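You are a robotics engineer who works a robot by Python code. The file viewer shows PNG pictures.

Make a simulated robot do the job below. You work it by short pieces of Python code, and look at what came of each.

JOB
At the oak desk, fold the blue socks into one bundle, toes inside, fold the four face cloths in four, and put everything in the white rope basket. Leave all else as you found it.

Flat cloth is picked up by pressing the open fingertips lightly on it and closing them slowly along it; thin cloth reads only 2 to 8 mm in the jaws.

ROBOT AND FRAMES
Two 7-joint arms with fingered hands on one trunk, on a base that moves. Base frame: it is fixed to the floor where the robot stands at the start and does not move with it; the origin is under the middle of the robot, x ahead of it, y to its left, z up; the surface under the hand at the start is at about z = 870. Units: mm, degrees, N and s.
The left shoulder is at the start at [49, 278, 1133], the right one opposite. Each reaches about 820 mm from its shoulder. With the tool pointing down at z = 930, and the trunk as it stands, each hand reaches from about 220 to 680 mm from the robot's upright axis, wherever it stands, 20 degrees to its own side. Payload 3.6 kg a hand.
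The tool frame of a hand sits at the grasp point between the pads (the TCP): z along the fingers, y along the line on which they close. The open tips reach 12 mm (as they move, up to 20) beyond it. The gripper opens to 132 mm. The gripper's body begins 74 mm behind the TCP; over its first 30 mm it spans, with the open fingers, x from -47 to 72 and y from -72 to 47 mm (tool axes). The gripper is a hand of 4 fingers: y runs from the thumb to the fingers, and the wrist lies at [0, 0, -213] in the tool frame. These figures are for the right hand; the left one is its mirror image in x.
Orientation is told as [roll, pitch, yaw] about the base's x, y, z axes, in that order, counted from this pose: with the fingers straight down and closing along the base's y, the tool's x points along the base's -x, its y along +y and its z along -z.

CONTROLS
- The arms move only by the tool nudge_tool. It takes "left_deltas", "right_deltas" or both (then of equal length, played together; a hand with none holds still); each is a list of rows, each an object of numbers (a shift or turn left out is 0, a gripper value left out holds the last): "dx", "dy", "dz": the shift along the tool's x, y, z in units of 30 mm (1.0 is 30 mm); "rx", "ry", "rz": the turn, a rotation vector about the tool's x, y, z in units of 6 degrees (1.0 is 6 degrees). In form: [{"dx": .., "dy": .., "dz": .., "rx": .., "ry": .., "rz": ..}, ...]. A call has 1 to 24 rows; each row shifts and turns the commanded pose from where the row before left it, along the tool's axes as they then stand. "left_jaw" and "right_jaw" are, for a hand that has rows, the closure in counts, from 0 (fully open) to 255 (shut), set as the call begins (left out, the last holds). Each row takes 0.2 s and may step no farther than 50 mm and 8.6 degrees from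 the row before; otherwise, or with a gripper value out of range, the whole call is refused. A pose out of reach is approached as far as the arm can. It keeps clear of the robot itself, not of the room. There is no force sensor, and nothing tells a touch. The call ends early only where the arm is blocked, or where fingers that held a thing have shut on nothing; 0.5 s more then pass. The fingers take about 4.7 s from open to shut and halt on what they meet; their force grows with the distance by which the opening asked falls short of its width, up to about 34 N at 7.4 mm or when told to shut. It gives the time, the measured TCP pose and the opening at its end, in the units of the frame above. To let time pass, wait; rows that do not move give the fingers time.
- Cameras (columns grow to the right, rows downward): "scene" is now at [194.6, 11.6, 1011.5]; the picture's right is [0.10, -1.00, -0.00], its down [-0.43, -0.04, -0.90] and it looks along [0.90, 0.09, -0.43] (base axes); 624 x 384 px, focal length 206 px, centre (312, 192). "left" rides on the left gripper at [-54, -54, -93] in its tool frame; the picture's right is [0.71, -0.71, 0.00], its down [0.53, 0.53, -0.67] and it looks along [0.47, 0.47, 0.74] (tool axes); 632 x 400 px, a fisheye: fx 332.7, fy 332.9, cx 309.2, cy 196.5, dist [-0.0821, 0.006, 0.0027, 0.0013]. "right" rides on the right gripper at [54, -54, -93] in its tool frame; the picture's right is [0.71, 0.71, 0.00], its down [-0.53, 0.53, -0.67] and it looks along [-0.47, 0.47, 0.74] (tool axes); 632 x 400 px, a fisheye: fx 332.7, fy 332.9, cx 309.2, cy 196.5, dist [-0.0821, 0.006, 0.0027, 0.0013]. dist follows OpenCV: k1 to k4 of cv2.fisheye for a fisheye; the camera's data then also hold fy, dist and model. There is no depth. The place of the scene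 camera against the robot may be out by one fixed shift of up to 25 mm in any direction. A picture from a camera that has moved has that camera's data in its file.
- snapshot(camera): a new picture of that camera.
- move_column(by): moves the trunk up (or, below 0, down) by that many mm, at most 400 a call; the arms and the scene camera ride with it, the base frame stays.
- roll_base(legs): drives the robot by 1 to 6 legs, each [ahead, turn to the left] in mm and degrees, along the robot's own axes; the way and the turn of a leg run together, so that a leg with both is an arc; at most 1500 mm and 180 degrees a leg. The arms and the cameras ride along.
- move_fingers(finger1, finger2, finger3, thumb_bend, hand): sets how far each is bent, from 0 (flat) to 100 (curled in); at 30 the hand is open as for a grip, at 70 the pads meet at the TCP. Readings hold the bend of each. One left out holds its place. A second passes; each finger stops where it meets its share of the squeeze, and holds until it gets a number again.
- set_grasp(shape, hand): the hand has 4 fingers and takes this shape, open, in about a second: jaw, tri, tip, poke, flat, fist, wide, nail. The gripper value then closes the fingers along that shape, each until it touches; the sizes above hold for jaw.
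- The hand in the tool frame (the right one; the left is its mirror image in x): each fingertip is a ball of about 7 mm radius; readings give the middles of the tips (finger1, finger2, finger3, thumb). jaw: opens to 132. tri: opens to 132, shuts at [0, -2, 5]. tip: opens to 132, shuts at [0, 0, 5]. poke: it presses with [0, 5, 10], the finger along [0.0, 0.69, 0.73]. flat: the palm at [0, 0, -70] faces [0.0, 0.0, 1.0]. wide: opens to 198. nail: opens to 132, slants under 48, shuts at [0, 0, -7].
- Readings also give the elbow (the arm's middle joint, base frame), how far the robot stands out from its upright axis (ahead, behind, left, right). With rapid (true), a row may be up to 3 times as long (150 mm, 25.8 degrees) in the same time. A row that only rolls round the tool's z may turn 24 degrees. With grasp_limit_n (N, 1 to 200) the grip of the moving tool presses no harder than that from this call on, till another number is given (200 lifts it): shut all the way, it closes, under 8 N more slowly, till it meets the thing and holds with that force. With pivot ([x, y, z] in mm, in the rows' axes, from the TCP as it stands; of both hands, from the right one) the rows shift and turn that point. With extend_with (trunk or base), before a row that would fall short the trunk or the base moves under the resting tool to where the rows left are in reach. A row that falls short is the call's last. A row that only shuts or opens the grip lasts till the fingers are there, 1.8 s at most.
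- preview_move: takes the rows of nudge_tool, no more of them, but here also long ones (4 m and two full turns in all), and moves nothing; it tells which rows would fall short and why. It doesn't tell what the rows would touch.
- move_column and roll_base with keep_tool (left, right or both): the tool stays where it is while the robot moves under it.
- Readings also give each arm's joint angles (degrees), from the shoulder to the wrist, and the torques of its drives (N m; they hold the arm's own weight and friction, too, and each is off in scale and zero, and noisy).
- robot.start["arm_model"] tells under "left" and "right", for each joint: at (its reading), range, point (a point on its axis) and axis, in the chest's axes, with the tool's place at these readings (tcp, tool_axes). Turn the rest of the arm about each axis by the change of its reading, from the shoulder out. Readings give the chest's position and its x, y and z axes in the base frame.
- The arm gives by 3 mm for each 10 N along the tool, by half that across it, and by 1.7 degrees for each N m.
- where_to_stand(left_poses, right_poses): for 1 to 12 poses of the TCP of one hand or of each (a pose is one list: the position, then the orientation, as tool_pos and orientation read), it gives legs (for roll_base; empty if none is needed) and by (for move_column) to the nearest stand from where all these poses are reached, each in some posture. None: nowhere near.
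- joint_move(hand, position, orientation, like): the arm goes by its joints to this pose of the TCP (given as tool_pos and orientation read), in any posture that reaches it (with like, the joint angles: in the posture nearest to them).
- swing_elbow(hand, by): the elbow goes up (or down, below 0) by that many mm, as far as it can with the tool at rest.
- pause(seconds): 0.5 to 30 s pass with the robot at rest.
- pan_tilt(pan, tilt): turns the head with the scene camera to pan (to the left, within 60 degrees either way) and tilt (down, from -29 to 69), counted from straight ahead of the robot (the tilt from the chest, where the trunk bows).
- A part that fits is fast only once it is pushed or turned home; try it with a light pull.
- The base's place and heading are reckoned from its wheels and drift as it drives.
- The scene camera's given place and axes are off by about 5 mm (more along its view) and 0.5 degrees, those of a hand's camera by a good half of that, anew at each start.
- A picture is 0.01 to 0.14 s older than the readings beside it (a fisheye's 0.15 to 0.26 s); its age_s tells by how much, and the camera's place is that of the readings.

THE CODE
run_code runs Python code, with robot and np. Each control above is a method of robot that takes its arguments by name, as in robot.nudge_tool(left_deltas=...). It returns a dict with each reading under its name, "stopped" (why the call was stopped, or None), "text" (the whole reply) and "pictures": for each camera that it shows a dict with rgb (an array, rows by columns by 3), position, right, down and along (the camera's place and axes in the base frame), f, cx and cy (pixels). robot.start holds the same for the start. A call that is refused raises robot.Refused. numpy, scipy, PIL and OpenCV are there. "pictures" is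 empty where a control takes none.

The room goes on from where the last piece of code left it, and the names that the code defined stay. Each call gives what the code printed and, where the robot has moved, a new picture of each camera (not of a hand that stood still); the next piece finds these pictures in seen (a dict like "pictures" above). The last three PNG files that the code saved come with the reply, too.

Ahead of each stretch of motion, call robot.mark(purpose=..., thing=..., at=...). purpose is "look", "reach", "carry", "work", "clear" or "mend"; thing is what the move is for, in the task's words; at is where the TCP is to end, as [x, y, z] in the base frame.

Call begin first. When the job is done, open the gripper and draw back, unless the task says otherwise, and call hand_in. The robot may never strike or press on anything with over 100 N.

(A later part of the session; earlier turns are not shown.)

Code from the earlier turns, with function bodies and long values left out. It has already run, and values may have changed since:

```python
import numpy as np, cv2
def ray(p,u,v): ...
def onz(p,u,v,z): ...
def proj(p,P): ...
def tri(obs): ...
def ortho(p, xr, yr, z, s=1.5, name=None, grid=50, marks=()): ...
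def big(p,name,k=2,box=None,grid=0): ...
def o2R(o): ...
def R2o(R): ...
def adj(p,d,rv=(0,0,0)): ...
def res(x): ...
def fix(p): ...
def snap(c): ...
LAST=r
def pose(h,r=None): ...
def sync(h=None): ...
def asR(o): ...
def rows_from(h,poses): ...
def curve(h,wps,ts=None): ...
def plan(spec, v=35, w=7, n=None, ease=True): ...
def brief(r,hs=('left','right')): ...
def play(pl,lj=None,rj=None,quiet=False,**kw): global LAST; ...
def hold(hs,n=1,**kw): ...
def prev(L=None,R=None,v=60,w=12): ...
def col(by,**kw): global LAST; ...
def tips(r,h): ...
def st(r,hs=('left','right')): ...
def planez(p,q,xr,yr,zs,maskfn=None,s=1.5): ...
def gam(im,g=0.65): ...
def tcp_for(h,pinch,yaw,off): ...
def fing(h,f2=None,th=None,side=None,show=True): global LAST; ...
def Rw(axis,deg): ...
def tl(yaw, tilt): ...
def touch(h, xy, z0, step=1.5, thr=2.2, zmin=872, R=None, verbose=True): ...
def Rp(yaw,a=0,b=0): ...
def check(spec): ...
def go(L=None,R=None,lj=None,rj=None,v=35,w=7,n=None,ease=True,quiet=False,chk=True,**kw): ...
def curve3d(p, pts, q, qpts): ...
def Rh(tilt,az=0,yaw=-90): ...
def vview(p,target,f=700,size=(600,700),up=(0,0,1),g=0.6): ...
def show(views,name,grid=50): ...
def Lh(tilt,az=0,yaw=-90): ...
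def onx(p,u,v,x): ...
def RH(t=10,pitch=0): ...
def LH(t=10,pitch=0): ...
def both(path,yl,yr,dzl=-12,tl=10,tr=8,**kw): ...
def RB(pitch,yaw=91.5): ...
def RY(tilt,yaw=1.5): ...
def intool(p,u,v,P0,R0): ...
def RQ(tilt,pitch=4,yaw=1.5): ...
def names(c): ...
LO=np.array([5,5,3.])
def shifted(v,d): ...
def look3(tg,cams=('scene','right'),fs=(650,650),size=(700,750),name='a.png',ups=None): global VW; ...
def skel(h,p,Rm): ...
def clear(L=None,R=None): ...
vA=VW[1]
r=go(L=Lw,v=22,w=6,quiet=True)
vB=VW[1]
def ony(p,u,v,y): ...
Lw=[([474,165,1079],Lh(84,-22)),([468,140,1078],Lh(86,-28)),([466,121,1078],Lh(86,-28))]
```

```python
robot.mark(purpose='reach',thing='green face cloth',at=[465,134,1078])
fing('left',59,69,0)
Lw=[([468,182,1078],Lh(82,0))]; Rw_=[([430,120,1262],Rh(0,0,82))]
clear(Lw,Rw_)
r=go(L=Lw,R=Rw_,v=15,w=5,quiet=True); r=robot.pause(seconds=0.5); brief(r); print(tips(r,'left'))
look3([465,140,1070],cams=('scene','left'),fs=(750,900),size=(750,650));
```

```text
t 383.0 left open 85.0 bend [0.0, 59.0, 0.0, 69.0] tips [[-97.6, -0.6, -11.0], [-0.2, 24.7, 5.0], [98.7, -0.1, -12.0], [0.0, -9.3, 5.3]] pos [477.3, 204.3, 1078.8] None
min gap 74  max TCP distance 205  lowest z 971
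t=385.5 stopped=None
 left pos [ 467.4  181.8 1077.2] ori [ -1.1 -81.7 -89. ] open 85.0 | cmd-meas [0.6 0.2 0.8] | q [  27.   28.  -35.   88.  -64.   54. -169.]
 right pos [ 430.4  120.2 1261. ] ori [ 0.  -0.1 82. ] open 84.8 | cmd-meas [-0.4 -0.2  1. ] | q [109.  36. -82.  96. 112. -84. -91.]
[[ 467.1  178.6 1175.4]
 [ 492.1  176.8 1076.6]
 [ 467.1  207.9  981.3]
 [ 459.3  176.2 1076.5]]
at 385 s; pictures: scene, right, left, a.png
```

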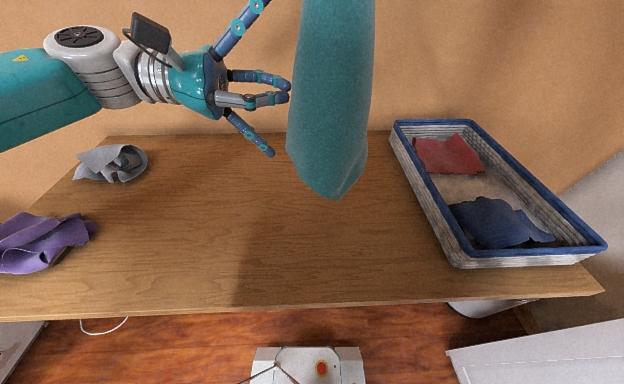

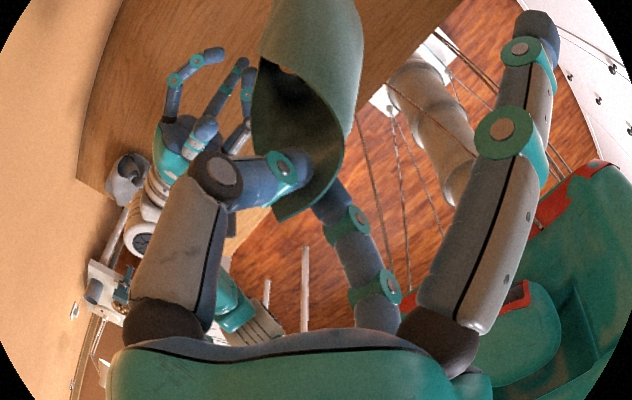

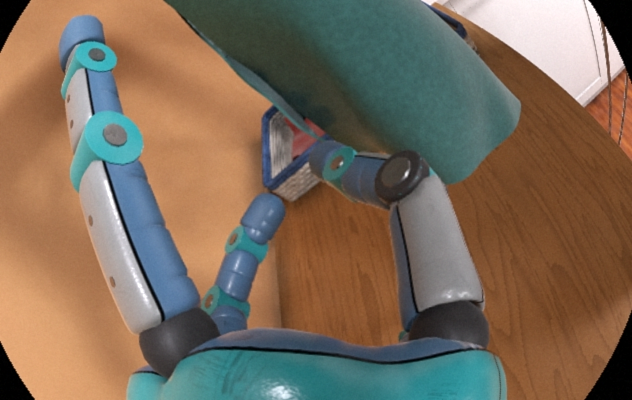

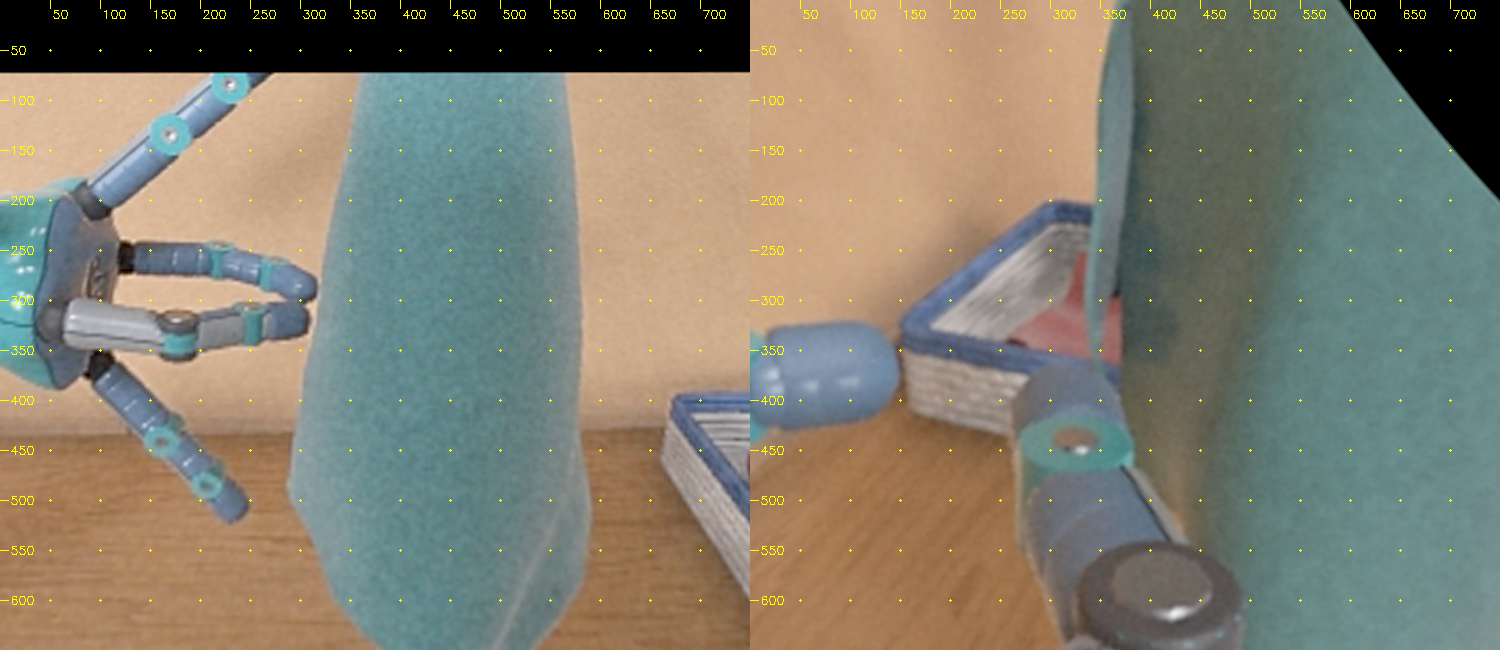

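```python
vC=VW[1]; print(vC['position'])
for y in (155,150,145,140,130): print(y,ony(vC,347,372,y),ony(vC,338,300,y),ony(vC,374,340,y))
print(proj(vC,np.array([464,150,1062.])),proj(vC,np.array([459.3,176.2,1076.5])),proj(vC,np.array([492.1,176.8,1076.6])))
pr=snap('right'); v=vview(pr,[465,150,1070],f=1400,size=(800,700),up=(1,0,0),g=0.6); show([v],'a.png'); print(pr['position'])
```

```text
[ 414.8  264.7 1143.5]
155 [ 463.7  155.  1069.5] [ 465.   155.  1081.9] [ 459.1  155.  1076.2]
150 [ 465.9  150.  1066.1] [ 467.2  150.  1079.1] [ 461.1  150.  1073.2]
145 [ 468.1  145.  1062.8] [ 469.5  145.  1076.3] [ 463.2  145.  1070.1]
140 [ 470.4  140.  1059.4] [ 471.8  140.  1073.5] [ 465.2  140.  1067. ]
130 [ 474.8  130.  1052.6] [ 476.4  130.  1067.9] [ 469.2  130.  1060.9]
[358.  395.6] [312.6 411.6] [103.7 365. ]
[ 476.4   59.1 1352.7]
at 385 s; pictures: a.png
```

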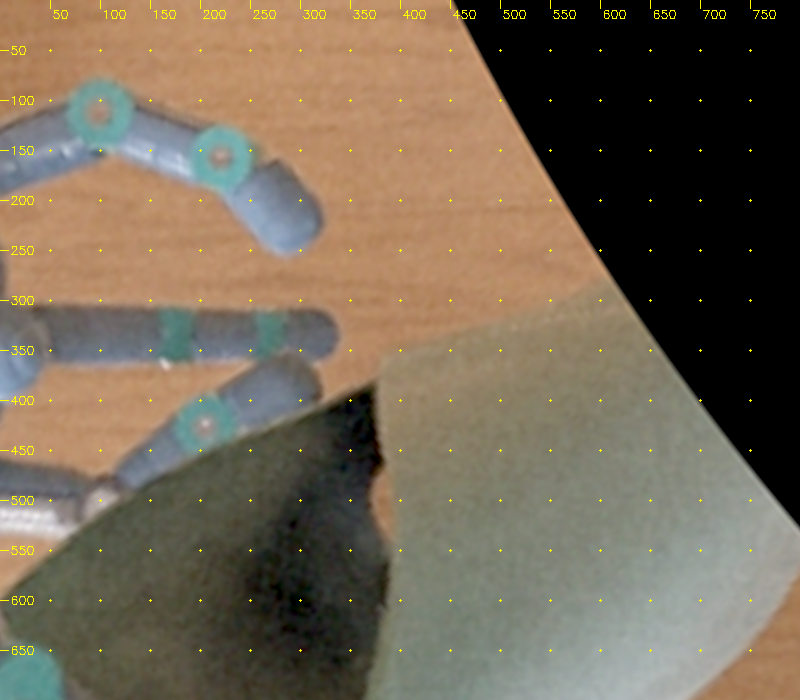

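```python
Lw=[([468,157,1080],Lh(84,0)),([472,136,1080],Lh(85,0))]
r=go(L=Lw,v=10,w=4,quiet=True); brief(r,['left']); print(tips(r,'left'))
look3([470,135,1075],cams=('scene','left'),fs=(750,700),size=(750,650));
```

```text
t=386.9 stopped=None
 left pos [ 470.5  135.5 1078.4] ori [  0.1 -84.8 -90.3] open 85.0 | cmd-meas [1.5 0.5 1.6] | q [  29.   22.  -37.   84.  -65.   51. -171.]
[[ 469.9  137.6 1176.6]
 [ 495.2  130.4 1078.1]
 [ 470.5  156.4  981.2]
 [ 462.4  129.8 1078. ]]
at 388 s; pictures: scene, left, a.png
```

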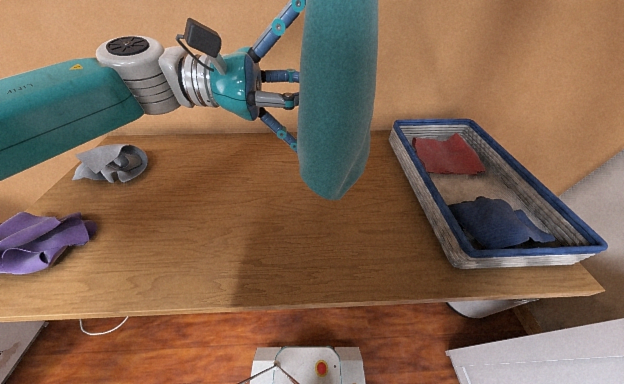

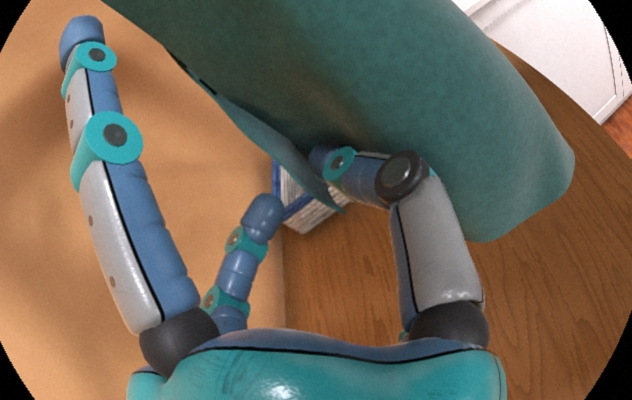

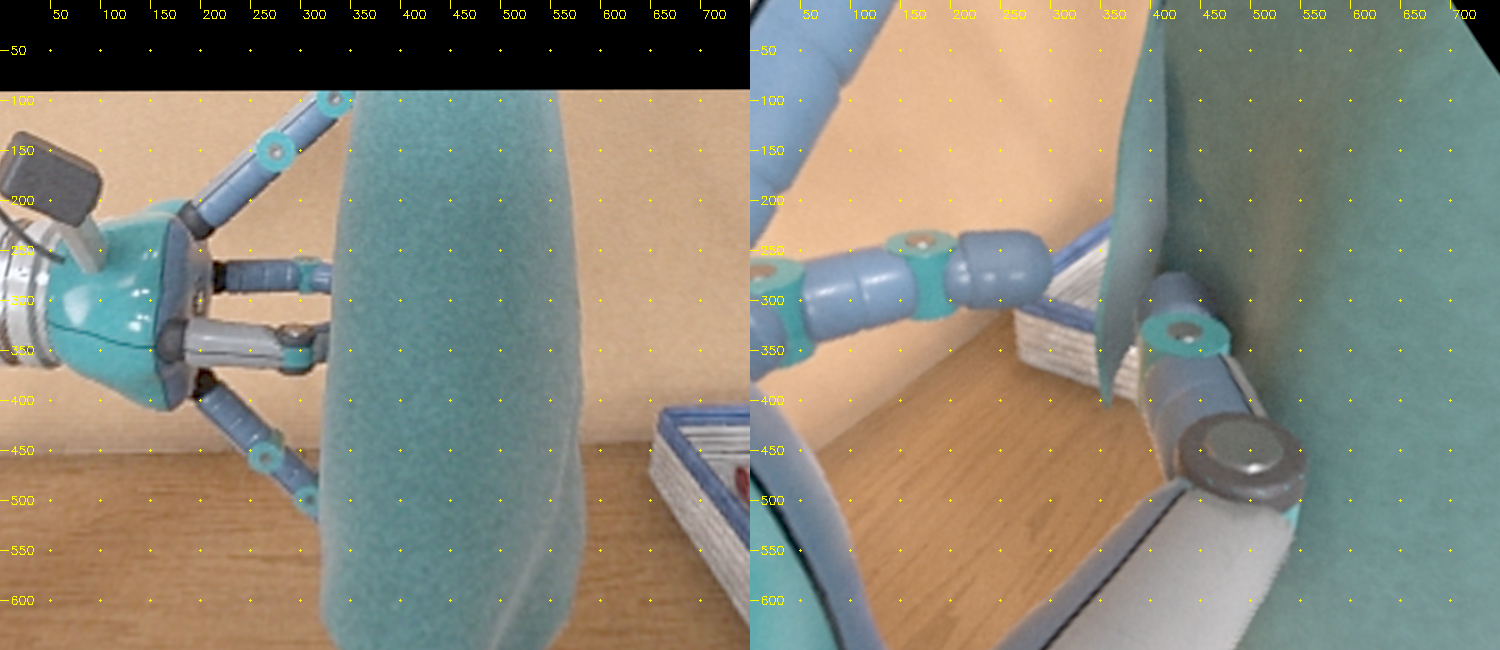

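```python
fing('left',76,76,0)
look3([470,135,1075],cams=('scene','left'),fs=(750,700),size=(750,650));
```

```text
t 388.6 left open 84.1 bend [0.0, 67.0, 0.0, 72.0] tips [[-97.6, -0.6, -11.0], [-0.8, 12.3, 6.0], [98.7, -0.1, -12.0], [-0.2, -2.1, 2.3]] pos [470.5, 135.8, 1078.4] None
at 389 s; pictures: scene, a.png
```

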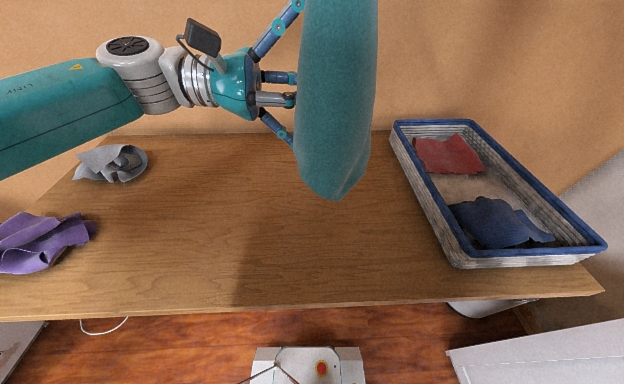

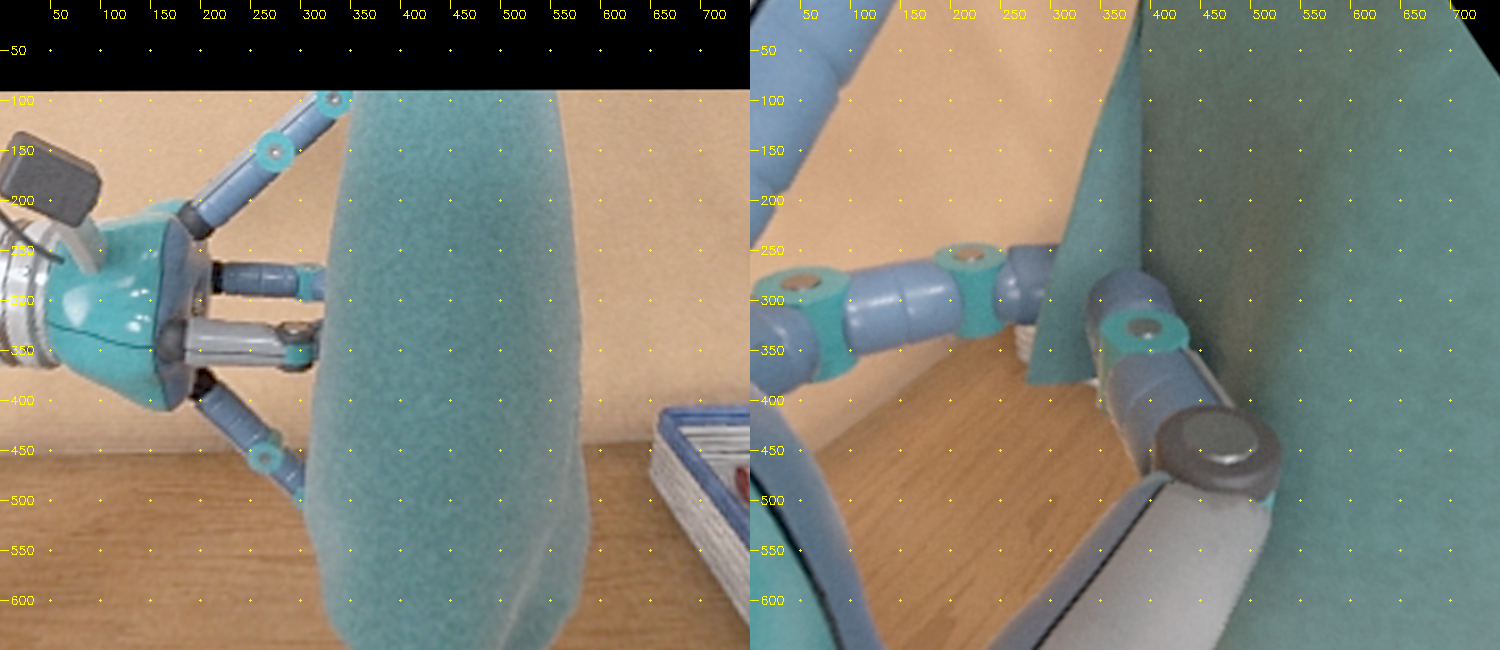

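```python
Lw=[([475,170,1085],Lh(78)),([462,205,1100],Lh(62)),([428,237,1128],Lh(38)),([388,252,1167],Lh(15))]
Rw_=[([425,105,1255],Rh(3,0,30)),([415,80,1235],Rh(8,0,-35)),([397,55,1200],Rh(13,0,-80)),([385,38,1165],Rh(15))]
o=clear(Lw,Rw_)
robot.mark(purpose='work',thing='green face cloth',at=[385,38,1165])
if o[:,0].min()>8:
    r=go(L=Lw,R=Rw_,v=22,w=7.5,quiet=True); r=robot.pause(seconds=0.5); brief(r)
    ps=snap('scene'); v1=vview(ps,[385,145,1050],f=500,size=(800,750)); show([v1],'a.png')
```

```text
min gap 8  max TCP distance 214  lowest z 973
at 389 s; pictures: none, as the robot has not moved
```

```python
print(o[-8:].round())
Lw=[([475,170,1085],Lh(78)),([464,205,1100],Lh(64)),([434,237,1128],Lh(42)),([388,252,1167],Lh(19))]
Rw_=[([425,105,1255],Rh(3,0,30)),([415,80,1235],Rh(8,0,-35)),([395,55,1200],Rh(15,0,-80)),([385,38,1165],Rh(19))]
o=clear(Lw,Rw_)
if o[:,0].min()>11:
    r=go(L=Lw,R=Rw_,v=22,w=7.5,quiet=True); r=robot.pause(seconds=0.5); brief(r)
    ps=snap('scene'); v1=vview(ps,[385,145,1050],f=500,size=(800,750)); show([v1],'a.png')
```

```text
[[  38.  199. 1071.]
 [  33.  200. 1079.]
 [  27.  201. 1088.]
 [  21.  202. 1098.]
 [  15.  204. 1108.]
 [  10.  207. 1119.]
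 [   8.  210. 1130.]
 [   9.  214. 1139.]]
min gap 14  max TCP distance 214  lowest z 973
t=397.0 stopped=None
 left pos [ 387.   250.6 1166.3] ori [  0.2 -19.1 -90.2] open 84.1 | cmd-meas [1.  1.4 0.7] | q [ 67.  50. -56. 124. -92.  82. -95.]
 right pos [ 385.2   38.3 1164.6] ori [  0.3  18.9 -89.8] open 84.8 | cmd-meas [-0.2 -0.3  0.4] | q [ 114.   57. -114.  126.  110.  -38.   75.]
at 397 s; pictures: scene, right, left, a.png
```

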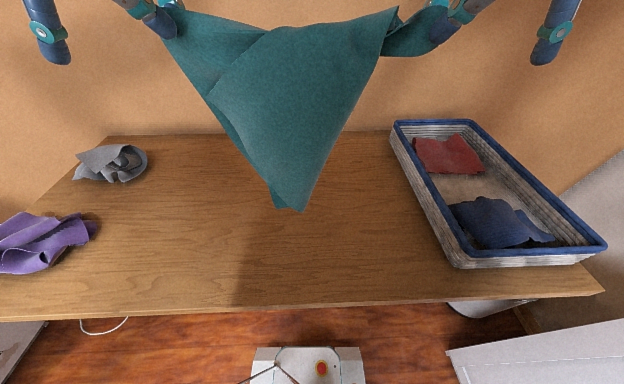

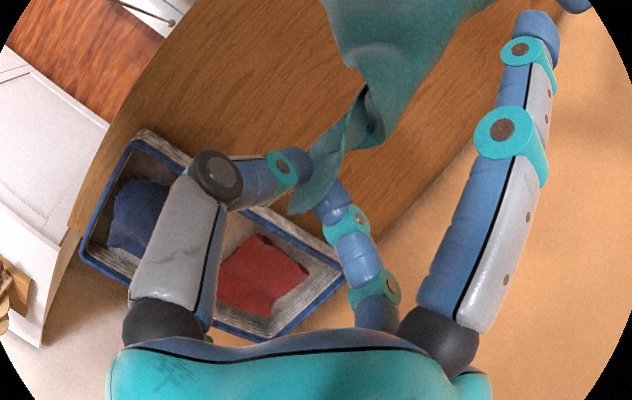

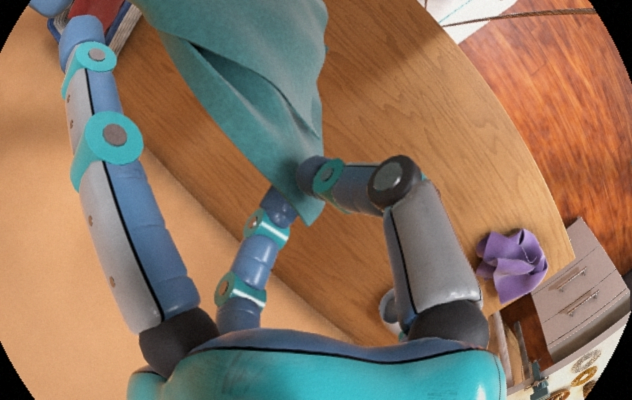

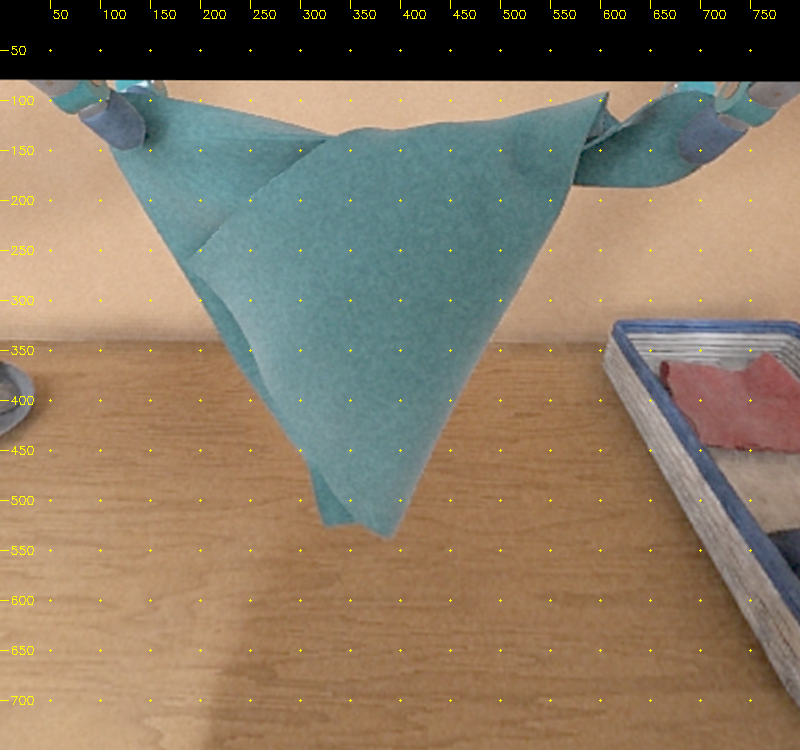

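```python
Lw=[([434,237,1128],Lh(42)),([462,203,1100],Lh(64)),([466,180,1085],Lh(74)),([460,185,1085],Lh(72))]
Rw_=[([395,55,1200],Rh(15,0,-80)),([415,80,1235],Rh(8,0,-35)),([425,103,1255],Rh(4,0,30)),([425,103,1258],Rh(6,0,95))]
o=clear(Lw,Rw_)
robot.mark(purpose='mend',thing='green face cloth',at=[425,103,1258])
if o[:,0].min()>11:
    r=go(L=Lw,R=Rw_,v=24,w=8,quiet=True); r=robot.pause(seconds=0.5); brief(r)
    look3([440,130,1080],cams=('scene','left','right'),fs=(650,450,500),size=(560,750),ups=[(0,0,1),(0,0,1),(1,0,0)]);
```

```text
min gap 14  max TCP distance 210  lowest z 983
t=405.1 stopped=None
 left pos [ 459.4  183.1 1084.2] ori [ -0.4 -72.1 -89.7] open 84.1 | cmd-meas [0.6 1.9 0.8] | q [  32.   35.  -41.   96.  -72.   49. -155.]
 right pos [ 425.   102.7 1257.6] ori [-0.6 -5.9 94.9] open 84.8 | cmd-meas [0.  0.3 0.4] | q [ 104.   42.  -79.  103.  110.  -80. -103.]
at 406 s; pictures: scene, right, left, a.png
```

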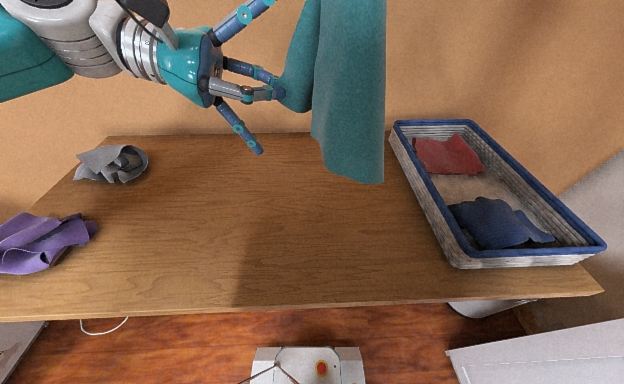

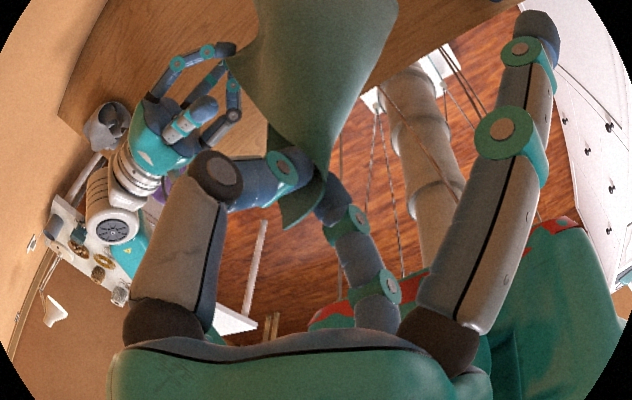

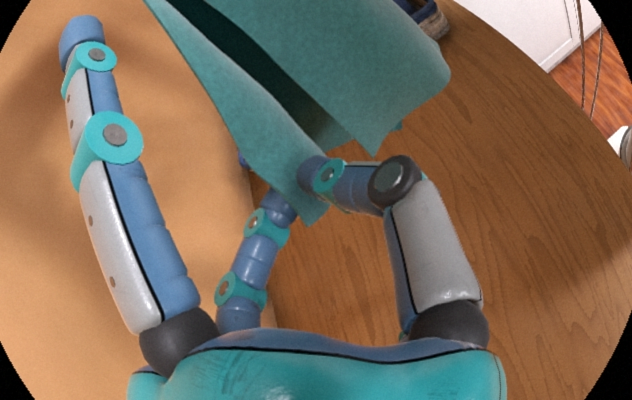

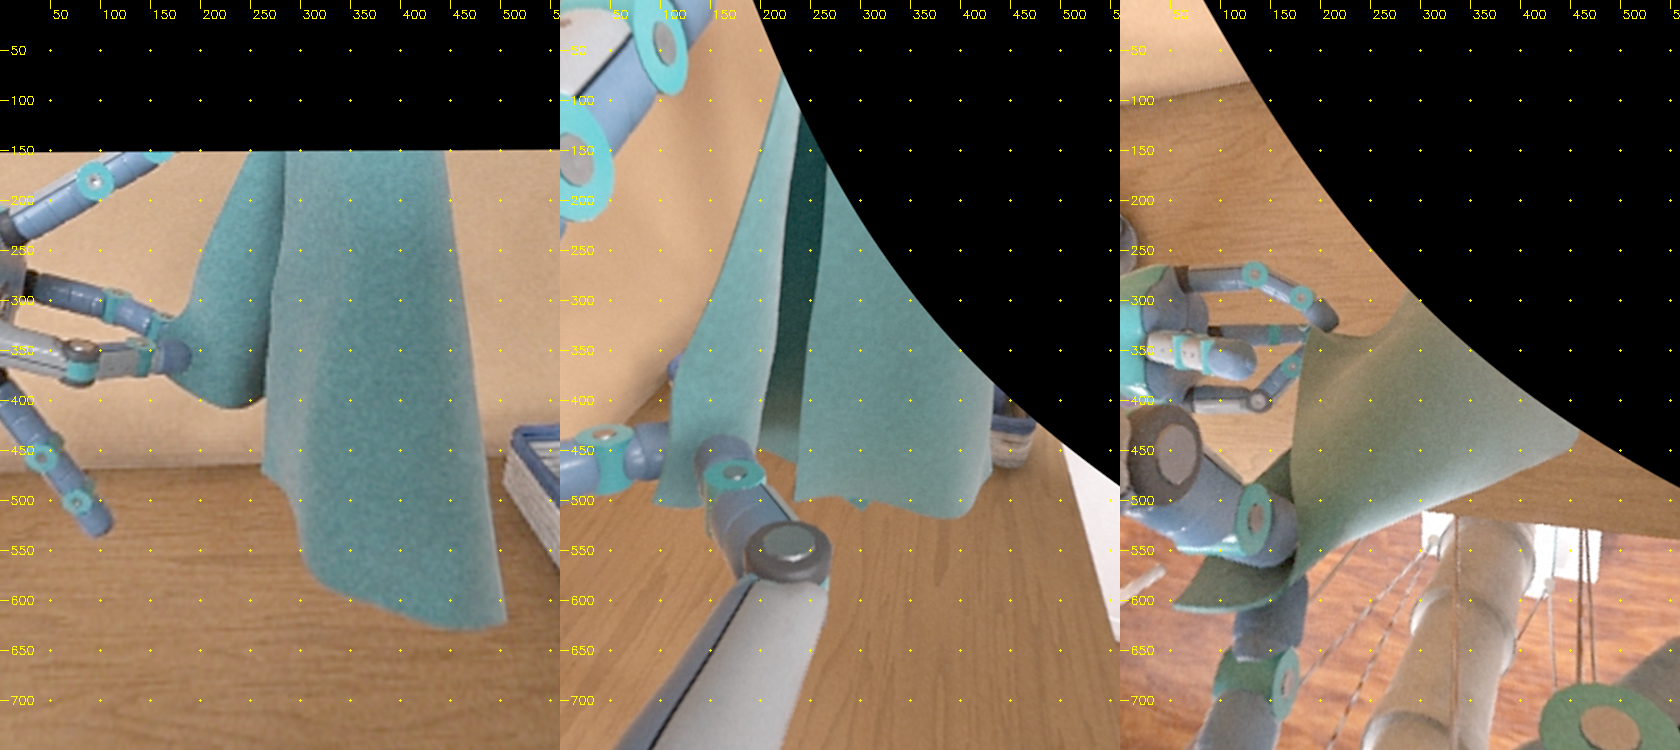

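```python
fing('left',59,59,0,show=False)
robot.mark(purpose='mend',thing='green face cloth',at=[425,235,1055])
Lw=[([456,215,1083],Lh(74)),([425,238,1055],Lh(78,4))]
r=go(L=Lw,v=20,w=6,quiet=True); r=robot.pause(seconds=0.6); brief(r,['left'])
look3([425,140,1050],cams=('scene','left'),fs=(750,800),size=(750,750));
```

```text
t=409.9 stopped=None
 left pos [ 423.7  236.7 1053.7] ori [ -0.4 -77.9 -85.8] open 87.8 | cmd-meas [1.3 1.3 1.3] | q [  17.   38.  -35.  100.  -66.   49. -168.]
at 411 s; pictures: scene, left, a.png
```

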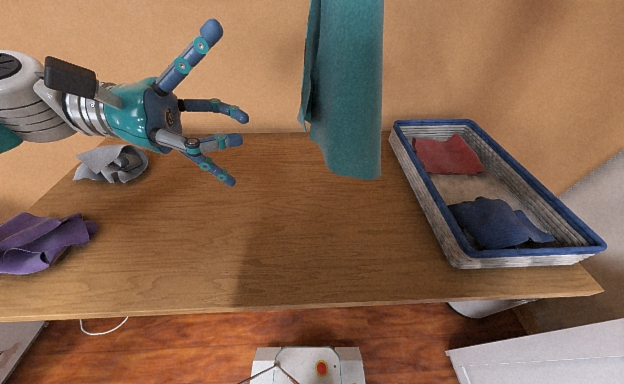

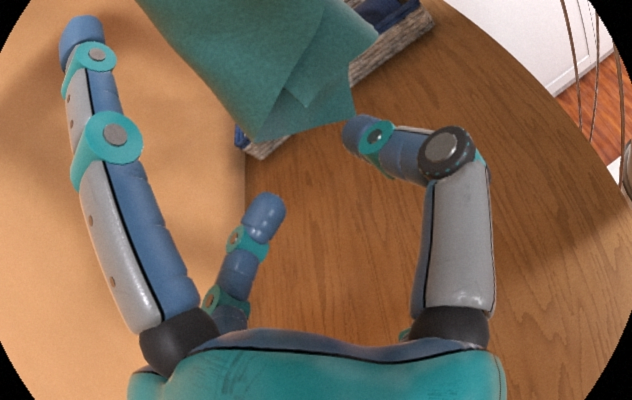

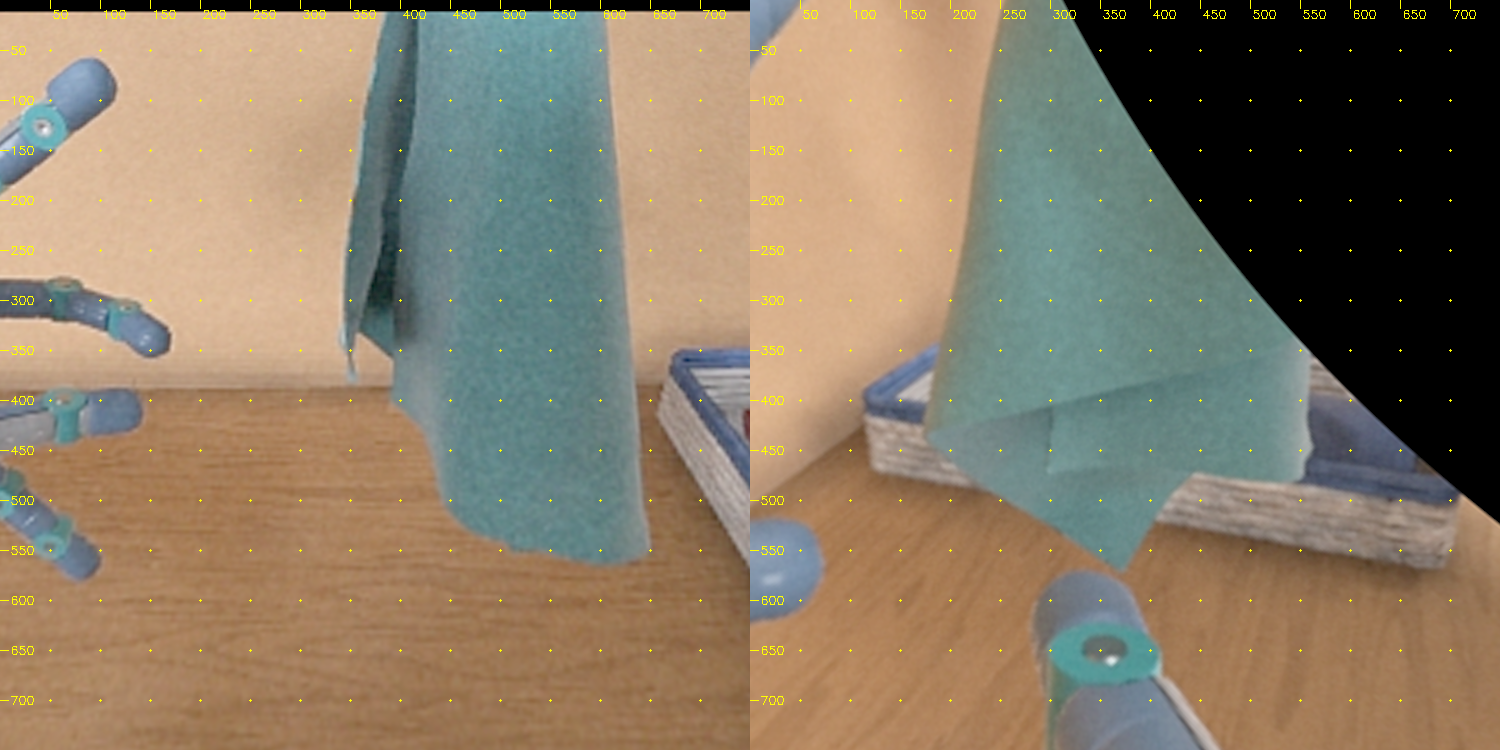

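```python
a,b=VW; a=shifted(a,LO)
print('A',tri([(a,352,380),(b,552,347)]),'C',tri([(a,392,400),(b,298,473)]),'A edge',ony(b,300,408,145))
def RT(yaw,t):   # tool +x side raised by t
    Rm=o2R([0,0,yaw]); return Rm@Rw([0,1,0],t)
print(RT(150,25)[:,0],RT(150,25)[:,2])
Lw=[([428,242,1052],Lh(80,4)),([430,245,1048],Lh(82,4))]
Rw_=[([445,100,1262],RT(125,10)),([465,95,1266],RT(150,27))]
clear(Lw,Rw_); check({'left':Lw,'right':Rw_})
```

```text
A (array([ 384.6,  152.9, 1072.5]), [5.7, 5.7]) C (array([ 449.2,  139.5, 1023.2]), [5.2, 5.2]) A edge [ 443.2  145.  1040.5]
[ 0.8 -0.5  0.4] [ 0.4 -0.2 -0.9]
min gap 102  max TCP distance 267  lowest z 941
at 413 s; pictures: scene
```

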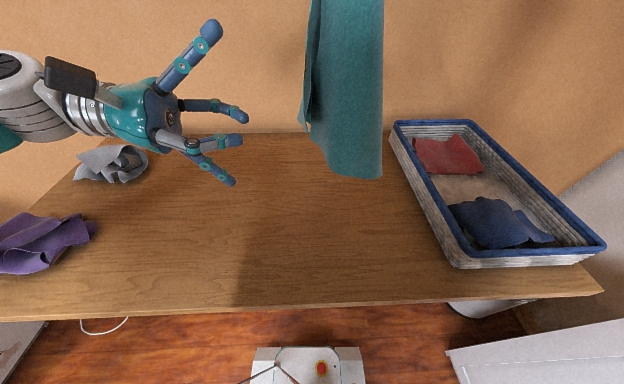

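```python
robot.mark(purpose='mend',thing='green face cloth',at=[465,95,1266])
r=go(L=Lw,R=Rw_,v=20,w=6,quiet=True); r=robot.pause(seconds=1.0); brief(r)
look3([450,120,1050],cams=('scene','left'),fs=(850,850),size=(750,750));
```

```text
t=417.7 stopped=None
 left pos [ 429.3  243.5 1047.3] ori [  1.7 -81.8 -88. ] open 87.8 | cmd-meas [0.7 1.5 0.7] | q [  14.   32.  -27.   95.  -67.   57. -172.]
 right pos [ 465.    94.1 1266. ] ori [ -0.2  27.3 149.9] open 84.8 | cmd-meas [-0.   0.9  0. ] | q [ 112.   33.  -85.  104.   90.  -92. -147.]
at 418 s; pictures: scene, right, left, a.png
```

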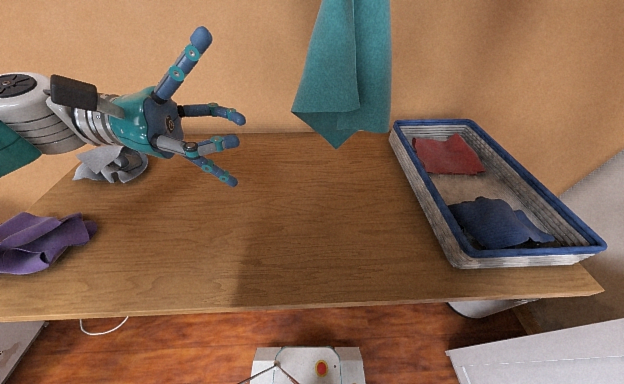

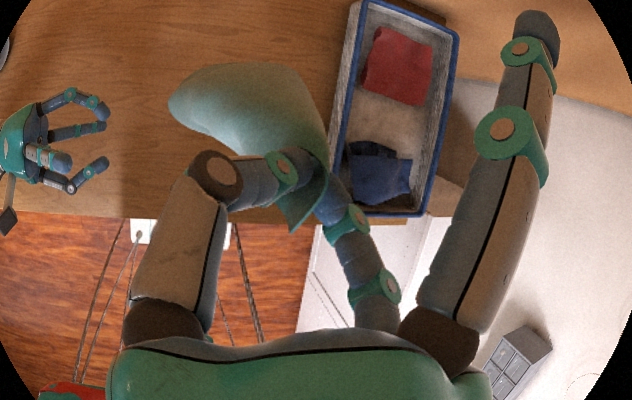

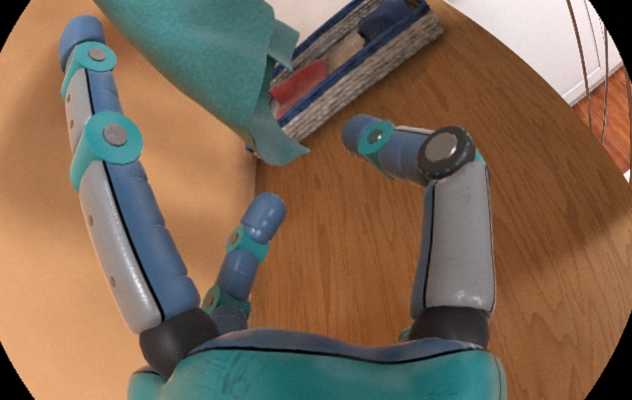

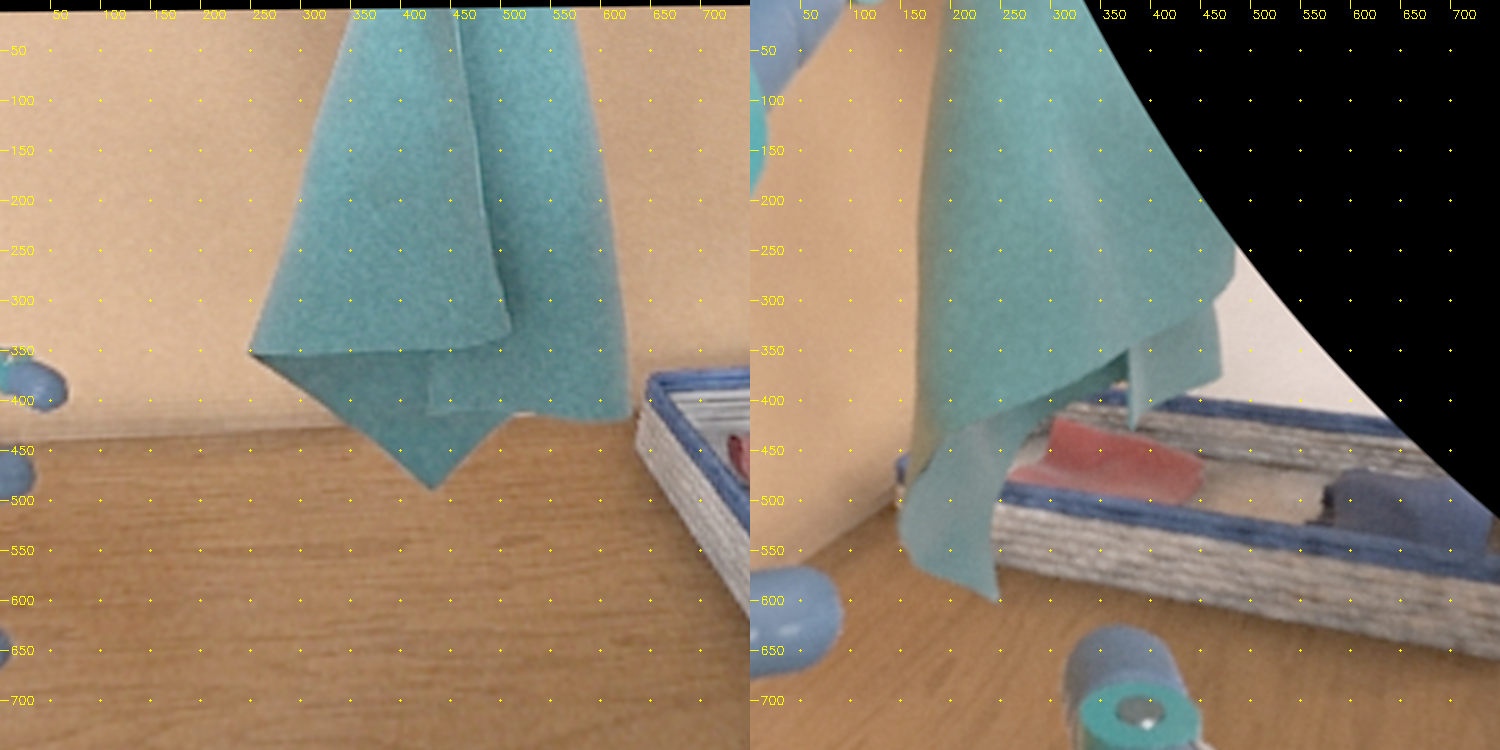

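```python
a0,b=VW; a=shifted(a0,LO)
print('C',tri([(a,429,414),(b,383,430)]), tri([(a0,429,414),(b,383,430)]))
print('D',tri([(a,433,491),(b,247,602)]), tri([(a0,433,491),(b,247,602)]))
curve3d(a,[(252,355),(300,353),(360,351),(430,349),(500,340)],b,[(163,485),(200,430),(270,402),(376,347),(462,300),(483,275)])
curve3d(a,[(429,414),(470,412),(520,413),(600,421)],b,[(383,430),(400,410),(440,390),(471,376)])
print(b['position'])
```

```text
C (array([ 454.8,  105.4, 1032.2]), [3.4, 3.4]) (array([ 456. ,   99.4, 1027.8]), [1.2, 1.2])
D (array([508.7,  94.9, 957.4]), [2.6, 2.6]) (array([511.7,  88.4, 950.9]), [0.5, 0.5])
  (252, 355) (array([ 411.3,  163.6, 1085.1]), [0.0, 0.0])
  (300, 353) (array([ 414.1,  149.8, 1083.7]), [0.1, 0.1])
  (360, 351) (array([ 418.8,  131.8, 1081. ]), [0.5, 0.5])
  (430, 349) (array([ 424.5,  109.7, 1077.6]), [0.9, 0.9])
  (500, 340) (array([ 431. ,   86.2, 1075. ]), [2.4, 2.4])
  (429, 414) (array([ 439.8,  107.3, 1043.3]), [1.7, 1.7])
  (470, 412) (array([ 445. ,   92. , 1039.2]), [2.7, 2.7])
  (520, 413) (array([ 447.4,   73.2, 1035.9]), [3.3, 3.3])
  (600, 421) (array([ 464.1,   36.8, 1020.6]), [3.3, 3.3])
[ 370.8  322.8 1113. ]
at 418 s; pictures: none, as the robot has not moved
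```

```python
robot.mark(purpose='reach',thing='green face cloth',at=[448,95,1040])
Lw=[([420,190,1042],Lh(90,15)),([433,137,1038],Lh(95,20))]
clear(Lw,None)
r=go(L=Lw,v=22,w=6,quiet=True); brief(r,['left']); print(tips(r,'left'))
vB=b
look3([452,100,1040],cams=('scene','left'),fs=(1500,900),size=(750,650));
```

```text
min gap 83  max TCP distance 263  lowest z 928
Traceback (most recent call last):
  File "code146", line 4, in <module>
    r=go(L=Lw,v=22,w=6,quiet=True); brief(r,['left']); print(tips(r,'left'))
  File "code66", line 13, in go
    if chk: check(spec)
            ~~~~~^^^^^^
  File "code66", line 8, in check
    if 'fall short' in r['text']: raise RuntimeError(r['text'])
                                  ^^^^^^^^^^^^^^^^^^^^^^^^^^^^^
RuntimeError: left hand would fall short: row 2 (row 2: joint 7 at its end (1 is at the shoulder); short by 55.0 mm and 8.0 degrees; another posture of the arm reaches the last pose; with extend_with the robot looks for a place from which the rows are in reach)
left fingertips at the last pose, as now bent (base frame): [[425.0, 154.0, 1133.0], [457.0, 140.0, 1037.0], [431.0, 139.0, 937.0], [410.0, 123.0, 1037.0]]
at 418 s; pictures: scene
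```

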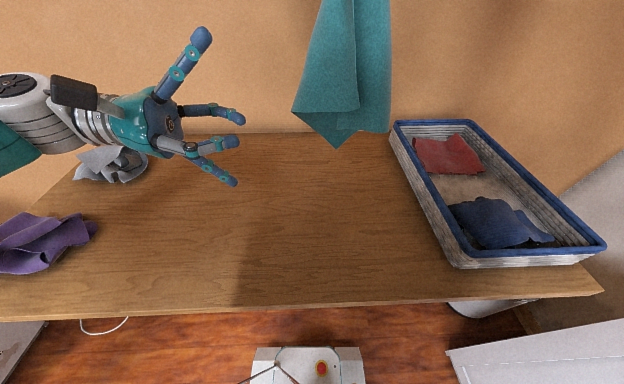

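```python
for dx,dy,dz in [(0,0,50),(0,0,70),(0,30,70),(20,0,70),(20,30,90),(40,0,90)]:
    d=np.array([dx,dy,dz])
    Lw=[(np.array([420,190,1042])+d,Lh(88,15)),(np.array([433,137,1038])+d,Lh(95,20)),(np.array([448,95,1040])+d,Lh(95,20))]
    Rw_=[(np.array([465,95,1266])+d*k,RT(150,27)) for k in (0.9,0.99,1)]
    try: check({'left':Lw,'right':Rw_}); print(d,'ok')
    except RuntimeError as e: print(d,str(e)[:160])
```

```text
[ 0  0 50] ok
[ 0  0 70] ok
[ 0 30 70] ok
[20  0 70] ok
[20 30 90] ok
[40  0 90] ok
at 418 s; pictures: scene
```

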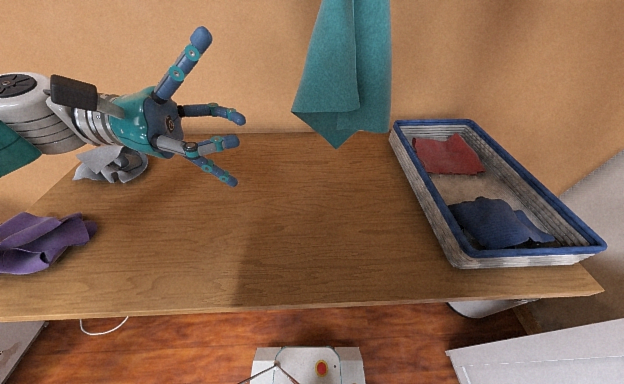

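```python
d=np.array([0,0,60])
robot.mark(purpose='reach',thing='green face cloth',at=[448,95,1100])
Lw=[(np.array([420,200,1025])+d,Lh(87,14)),(np.array([432,140,1038])+d,Lh(95,20))]
Rw_=[(np.array([465,95,1266])+d*k,RT(150,27)) for k in (0.85,1)]
r=go(L=Lw,R=Rw_,v=20,w=6,quiet=True); r=robot.pause(seconds=0.5); brief(r); print(tips(r,'left'))
look3([452,100,1100],cams=('scene','left'),fs=(1500,900),size=(750,650));
```

```text
t=421.0 stopped=None
 left pos [ 431.   138.8 1096.4] ori [-179.4  -85.1  109.2] open 87.8 | cmd-meas [1.  1.2 1.6] | q [   8.   17.  -33.  104.  -79.   32. -168.]
 right pos [ 464.6   94.5 1325.9] ori [ -0.2  27.3 149.9] open 84.8 | cmd-meas [0.4 0.5 0.1] | q [ 118.   35.  -82.  100.   96.  -96. -153.]
[[ 424.   156.8 1192.7]
 [ 456.1  142.4 1096.7]
 [ 429.6  142.1  997. ]
 [ 408.8  125.8 1095.9]]
at 421 s; pictures: scene, right, left, a.png
```

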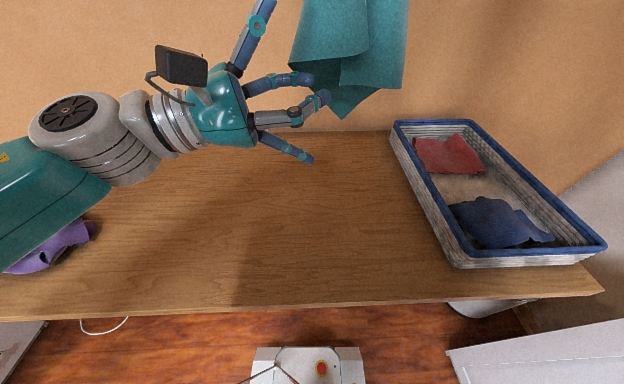

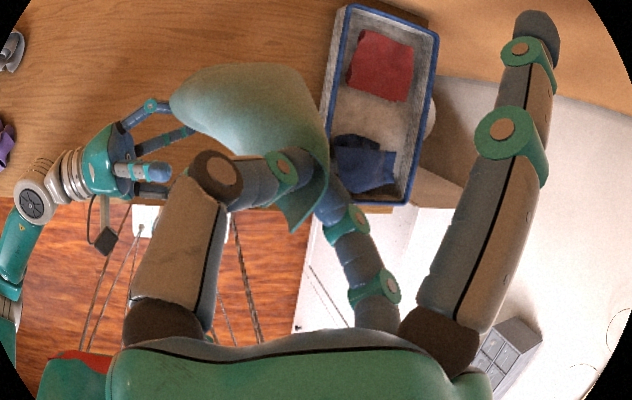

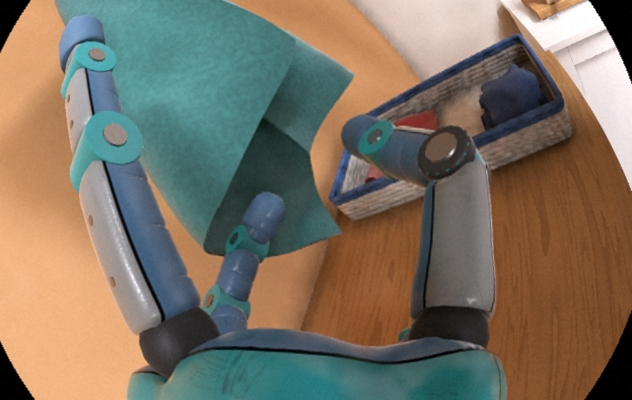

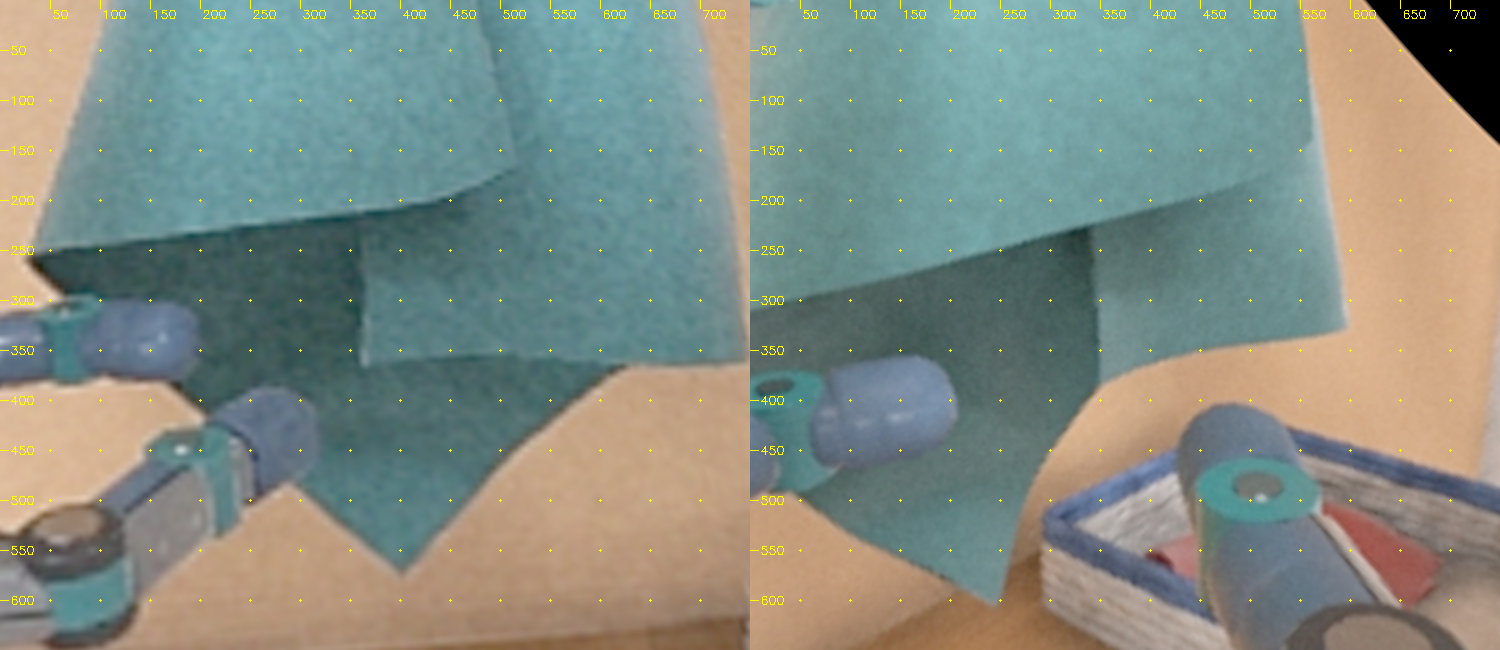

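```python
a0,b=VW
tp=tips(LAST,'left'); print(proj(a0,tp[1]),proj(a0,tp[3]),proj(b,tp[1]),proj(b,tp[3]))
print('C',tri([(a0,362,366),(b,350,387)]))
vBs=shifted(vB,np.array([0,0,60.])); print('C left-left',tri([(vBs,383,430),(b,350,387)]))
print('D',tri([(a0,403,573),(b,246,606)]),tri([(vBs,247,602),(b,246,606)]))
print('cross',tri([(a0,358,212),(b,340,228)]))
print('Acorner',tri([(a0,518,168),(b,560,150)]), 'Cside',tri([(a0,742,362),(b,596,328)]))
```

```text
[151.8 344.3] [254.7 444.2] [156.3 397.8] [487.4 459.2]
C (array([ 456.5,  102. , 1089. ]), [1.0, 1.0])
C left-left (array([ 475.9,   81.8, 1078.7]), [0.6, 0.6])
D (array([ 511.3,   85.1, 1012.1]), [0.8, 0.8]) (array([ 517.3,   78.6, 1008.7]), [2.9, 2.9])
cross (array([ 458.9,  102.1, 1118.5]), [1.9, 1.9])
Acorner (array([ 431.1,   77.8, 1132.4]), [2.5, 2.5]) Cside (array([ 450. ,   26.8, 1087.1]), [2.1, 2.1])
at 421 s; pictures: none, as the robot has not moved
```

```python
r=go(L=[([451,95,1103.5],Lh(94,19))],v=12,w=4,quiet=True); brief(r,['left'])
look3([452,95,1100],cams=('scene','left'),fs=(1500,700),size=(750,500),name='b.png')
fing('left',76,76,0)
look3([452,95,1100],cams=('scene','left'),fs=(1500,700),size=(750,500));
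```

```text
t=422.4 stopped=None
 left pos [ 450.3   94.3 1101.8] ori [176.  -86.1 112.9] open 87.8 | cmd-meas [0.7 0.7 1.7] | q [  15.   13.  -36.   98.  -83.   29. -164.]
t 424.6 left open 84.1 bend [0.0, 70.0, 0.0, 71.0] tips [[-97.6, -0.6, -11.0], [0.0, 8.0, 2.0], [98.7, -0.1, -12.0], [-0.1, -3.3, 2.0]] pos [450.2, 94.4, 1101.5] None
at 425 s; pictures: scene, left, b.png, a.png
```

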